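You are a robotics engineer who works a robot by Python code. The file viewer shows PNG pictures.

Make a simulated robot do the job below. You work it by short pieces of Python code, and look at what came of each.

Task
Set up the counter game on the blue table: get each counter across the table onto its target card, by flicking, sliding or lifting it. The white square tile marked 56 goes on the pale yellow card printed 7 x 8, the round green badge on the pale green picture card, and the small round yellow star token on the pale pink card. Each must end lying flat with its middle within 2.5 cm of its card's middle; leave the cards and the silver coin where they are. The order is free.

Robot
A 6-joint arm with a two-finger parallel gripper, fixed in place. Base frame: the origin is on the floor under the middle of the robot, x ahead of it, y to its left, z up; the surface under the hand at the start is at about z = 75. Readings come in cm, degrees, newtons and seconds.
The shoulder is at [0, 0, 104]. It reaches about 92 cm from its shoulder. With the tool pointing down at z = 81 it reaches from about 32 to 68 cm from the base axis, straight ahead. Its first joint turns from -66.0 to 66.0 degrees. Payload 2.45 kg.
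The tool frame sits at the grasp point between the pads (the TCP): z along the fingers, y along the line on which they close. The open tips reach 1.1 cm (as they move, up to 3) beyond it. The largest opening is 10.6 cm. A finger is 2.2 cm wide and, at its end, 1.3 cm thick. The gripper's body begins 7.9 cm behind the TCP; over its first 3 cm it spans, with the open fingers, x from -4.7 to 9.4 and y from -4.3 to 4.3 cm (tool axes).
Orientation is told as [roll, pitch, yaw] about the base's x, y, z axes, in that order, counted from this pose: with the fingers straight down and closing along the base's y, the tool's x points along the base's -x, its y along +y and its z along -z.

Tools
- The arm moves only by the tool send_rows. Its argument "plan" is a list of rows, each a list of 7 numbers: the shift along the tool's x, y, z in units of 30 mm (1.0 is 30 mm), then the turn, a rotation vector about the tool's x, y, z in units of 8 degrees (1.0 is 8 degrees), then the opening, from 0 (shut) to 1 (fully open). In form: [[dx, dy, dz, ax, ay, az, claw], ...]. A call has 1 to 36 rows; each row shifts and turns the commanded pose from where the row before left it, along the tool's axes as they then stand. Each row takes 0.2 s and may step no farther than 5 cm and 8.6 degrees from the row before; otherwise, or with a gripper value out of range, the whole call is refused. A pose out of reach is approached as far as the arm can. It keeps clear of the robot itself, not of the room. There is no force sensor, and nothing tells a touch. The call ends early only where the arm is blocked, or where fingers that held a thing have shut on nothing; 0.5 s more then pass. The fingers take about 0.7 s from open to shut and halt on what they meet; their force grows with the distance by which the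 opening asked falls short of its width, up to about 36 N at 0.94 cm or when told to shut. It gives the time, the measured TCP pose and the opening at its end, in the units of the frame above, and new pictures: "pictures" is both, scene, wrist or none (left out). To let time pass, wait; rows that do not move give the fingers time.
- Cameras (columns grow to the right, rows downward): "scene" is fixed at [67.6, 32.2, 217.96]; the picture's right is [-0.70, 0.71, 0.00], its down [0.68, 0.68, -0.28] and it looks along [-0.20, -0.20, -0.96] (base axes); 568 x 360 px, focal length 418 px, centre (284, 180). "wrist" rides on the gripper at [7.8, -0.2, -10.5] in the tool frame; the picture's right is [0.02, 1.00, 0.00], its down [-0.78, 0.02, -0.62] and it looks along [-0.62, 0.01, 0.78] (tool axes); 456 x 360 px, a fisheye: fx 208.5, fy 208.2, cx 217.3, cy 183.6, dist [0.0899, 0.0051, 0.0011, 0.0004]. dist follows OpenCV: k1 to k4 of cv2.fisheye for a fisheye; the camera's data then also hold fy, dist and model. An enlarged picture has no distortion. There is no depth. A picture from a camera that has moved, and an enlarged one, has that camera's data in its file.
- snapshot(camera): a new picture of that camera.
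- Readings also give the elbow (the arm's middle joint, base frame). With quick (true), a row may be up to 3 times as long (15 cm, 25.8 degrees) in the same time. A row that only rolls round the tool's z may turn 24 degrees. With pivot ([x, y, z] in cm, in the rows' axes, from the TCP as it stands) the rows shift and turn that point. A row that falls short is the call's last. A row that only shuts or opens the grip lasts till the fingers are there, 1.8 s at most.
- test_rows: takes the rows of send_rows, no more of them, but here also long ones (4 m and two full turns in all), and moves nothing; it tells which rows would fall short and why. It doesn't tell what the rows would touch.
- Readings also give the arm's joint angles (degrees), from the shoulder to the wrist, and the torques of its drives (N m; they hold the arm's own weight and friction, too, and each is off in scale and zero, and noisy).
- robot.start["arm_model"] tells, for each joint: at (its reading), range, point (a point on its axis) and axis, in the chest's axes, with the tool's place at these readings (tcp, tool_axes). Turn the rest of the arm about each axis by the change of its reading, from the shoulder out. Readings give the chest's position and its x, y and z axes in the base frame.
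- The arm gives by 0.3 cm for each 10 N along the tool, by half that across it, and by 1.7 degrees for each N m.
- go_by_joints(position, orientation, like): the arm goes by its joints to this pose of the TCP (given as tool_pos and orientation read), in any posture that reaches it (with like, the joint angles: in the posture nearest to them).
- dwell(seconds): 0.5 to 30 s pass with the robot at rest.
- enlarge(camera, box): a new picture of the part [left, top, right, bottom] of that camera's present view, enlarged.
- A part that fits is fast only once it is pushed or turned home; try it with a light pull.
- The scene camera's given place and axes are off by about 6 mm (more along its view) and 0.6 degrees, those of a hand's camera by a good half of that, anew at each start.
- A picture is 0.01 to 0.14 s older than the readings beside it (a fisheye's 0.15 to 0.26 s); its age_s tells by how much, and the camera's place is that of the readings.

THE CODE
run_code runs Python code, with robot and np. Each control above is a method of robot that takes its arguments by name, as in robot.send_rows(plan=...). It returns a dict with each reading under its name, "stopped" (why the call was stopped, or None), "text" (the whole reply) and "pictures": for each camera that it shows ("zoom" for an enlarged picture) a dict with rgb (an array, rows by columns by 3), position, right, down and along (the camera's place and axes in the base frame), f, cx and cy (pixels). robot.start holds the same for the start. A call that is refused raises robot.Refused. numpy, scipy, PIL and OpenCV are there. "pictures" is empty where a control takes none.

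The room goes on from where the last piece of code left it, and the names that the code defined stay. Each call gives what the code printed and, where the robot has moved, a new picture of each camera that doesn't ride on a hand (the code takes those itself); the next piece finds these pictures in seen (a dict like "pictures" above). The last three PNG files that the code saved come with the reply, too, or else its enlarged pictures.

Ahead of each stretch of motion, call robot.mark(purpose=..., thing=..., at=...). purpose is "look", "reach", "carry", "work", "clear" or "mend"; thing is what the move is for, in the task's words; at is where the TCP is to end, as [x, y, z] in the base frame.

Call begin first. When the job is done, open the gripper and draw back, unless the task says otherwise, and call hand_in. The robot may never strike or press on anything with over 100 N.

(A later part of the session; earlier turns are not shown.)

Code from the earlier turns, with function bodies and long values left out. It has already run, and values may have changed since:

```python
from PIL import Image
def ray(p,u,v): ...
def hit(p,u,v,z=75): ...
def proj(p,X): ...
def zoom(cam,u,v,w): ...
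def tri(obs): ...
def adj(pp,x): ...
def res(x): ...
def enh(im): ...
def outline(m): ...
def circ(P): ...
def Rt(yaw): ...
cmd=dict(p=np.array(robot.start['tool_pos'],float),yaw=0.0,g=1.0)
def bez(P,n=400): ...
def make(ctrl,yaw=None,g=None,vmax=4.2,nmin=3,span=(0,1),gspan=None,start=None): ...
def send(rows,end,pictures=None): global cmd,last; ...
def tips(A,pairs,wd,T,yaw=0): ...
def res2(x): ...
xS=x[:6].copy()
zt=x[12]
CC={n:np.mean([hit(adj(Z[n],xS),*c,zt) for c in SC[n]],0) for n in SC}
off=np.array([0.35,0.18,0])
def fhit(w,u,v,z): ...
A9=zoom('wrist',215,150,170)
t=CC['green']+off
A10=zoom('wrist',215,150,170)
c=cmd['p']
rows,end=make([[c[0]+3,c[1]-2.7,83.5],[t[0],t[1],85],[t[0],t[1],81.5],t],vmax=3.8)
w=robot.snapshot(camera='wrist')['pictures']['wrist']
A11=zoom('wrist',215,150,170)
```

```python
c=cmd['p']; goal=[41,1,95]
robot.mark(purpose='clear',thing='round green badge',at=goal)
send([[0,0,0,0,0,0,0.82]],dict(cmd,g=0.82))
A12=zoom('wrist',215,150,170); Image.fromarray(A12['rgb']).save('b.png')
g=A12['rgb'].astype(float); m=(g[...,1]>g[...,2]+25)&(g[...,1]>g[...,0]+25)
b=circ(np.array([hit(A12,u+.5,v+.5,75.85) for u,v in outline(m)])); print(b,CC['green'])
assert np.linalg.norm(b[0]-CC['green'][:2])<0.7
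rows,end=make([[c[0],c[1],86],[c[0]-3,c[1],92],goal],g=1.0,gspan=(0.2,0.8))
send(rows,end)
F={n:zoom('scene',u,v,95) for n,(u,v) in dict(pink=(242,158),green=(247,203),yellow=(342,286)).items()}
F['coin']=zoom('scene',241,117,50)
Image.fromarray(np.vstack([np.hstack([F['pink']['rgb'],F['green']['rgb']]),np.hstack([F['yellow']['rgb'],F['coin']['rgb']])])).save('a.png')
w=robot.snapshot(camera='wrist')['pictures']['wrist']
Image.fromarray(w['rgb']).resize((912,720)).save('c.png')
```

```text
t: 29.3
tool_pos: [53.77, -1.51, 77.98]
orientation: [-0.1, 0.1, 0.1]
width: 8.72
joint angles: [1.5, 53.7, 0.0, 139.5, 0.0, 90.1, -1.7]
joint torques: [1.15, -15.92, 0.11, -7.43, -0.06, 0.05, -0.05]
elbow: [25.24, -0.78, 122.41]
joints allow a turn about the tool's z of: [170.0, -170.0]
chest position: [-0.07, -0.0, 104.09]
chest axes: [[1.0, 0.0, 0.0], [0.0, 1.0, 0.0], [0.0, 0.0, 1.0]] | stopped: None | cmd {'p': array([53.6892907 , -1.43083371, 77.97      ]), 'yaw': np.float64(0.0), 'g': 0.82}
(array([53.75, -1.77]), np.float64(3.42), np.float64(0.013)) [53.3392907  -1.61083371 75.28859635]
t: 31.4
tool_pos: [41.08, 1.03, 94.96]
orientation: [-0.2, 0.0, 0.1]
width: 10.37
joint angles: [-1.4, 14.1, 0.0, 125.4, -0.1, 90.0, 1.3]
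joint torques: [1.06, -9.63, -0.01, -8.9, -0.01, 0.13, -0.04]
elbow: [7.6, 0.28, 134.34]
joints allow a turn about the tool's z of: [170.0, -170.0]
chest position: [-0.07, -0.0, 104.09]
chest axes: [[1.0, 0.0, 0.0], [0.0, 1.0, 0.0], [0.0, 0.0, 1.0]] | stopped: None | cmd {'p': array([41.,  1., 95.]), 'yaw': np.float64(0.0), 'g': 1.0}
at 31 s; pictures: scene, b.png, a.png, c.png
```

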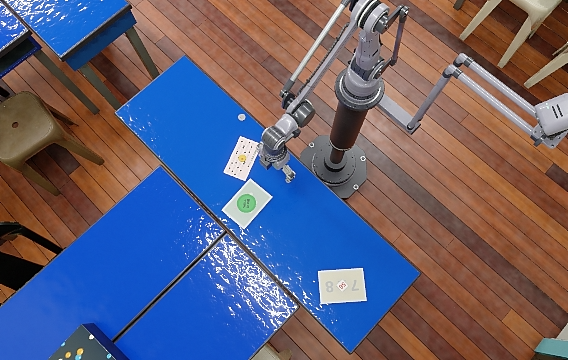

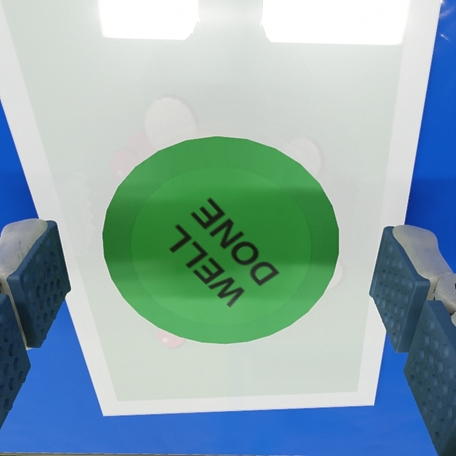

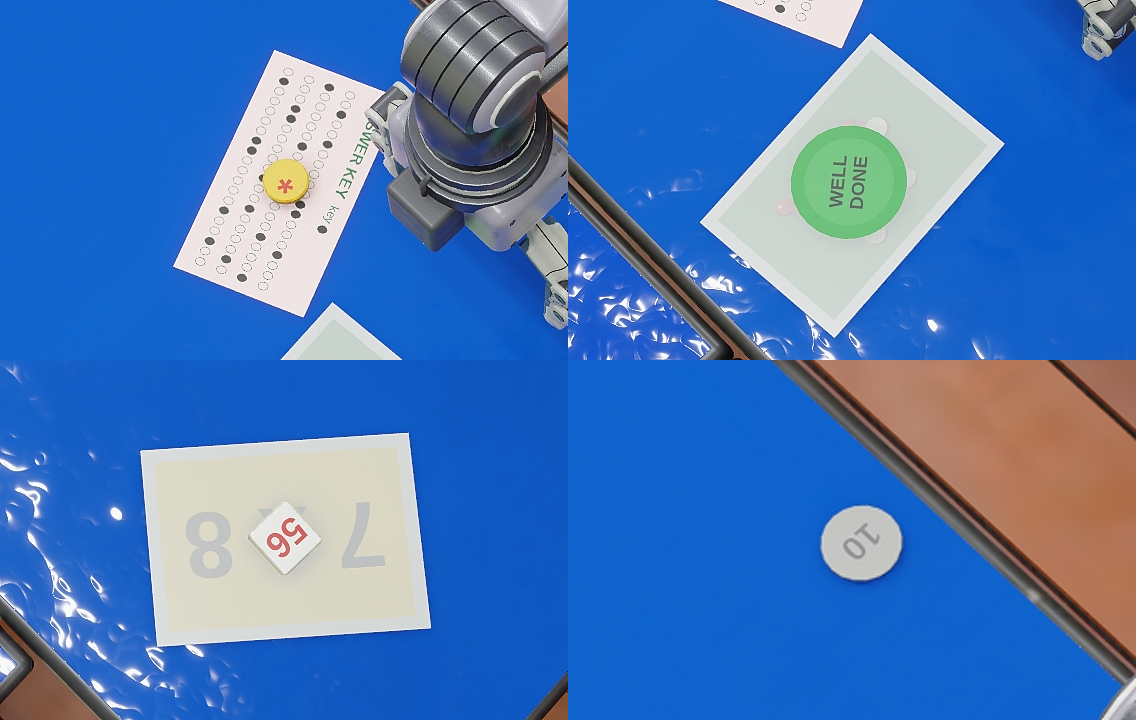

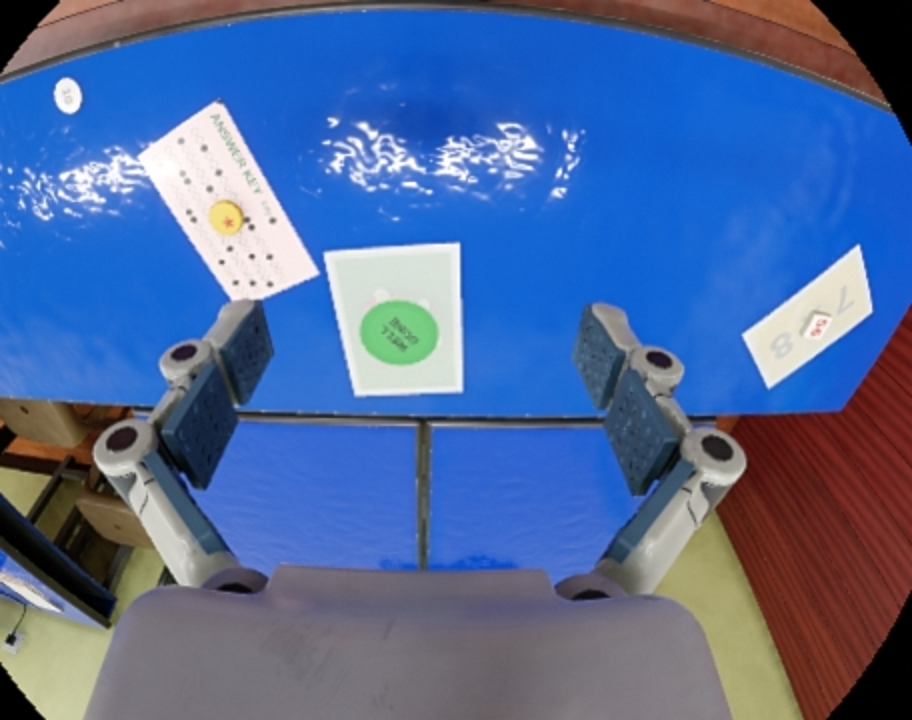

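```python
for n,(u,v,h) in dict(pink=(286,180,.55),green=(849-568,182,.6),yellow=(285,537-360,.9)).items():
    print(n,np.linalg.norm((hit(adj(F[n],xS),u,v,zt+h)-CC[n])[:2]).round(2))
```

```text
pink 0.17
green 0.2
yellow 0.09
at 31 s; pictures: none, as the robot has not moved
```

Request:
hand_in()

```text
Handed in.
```

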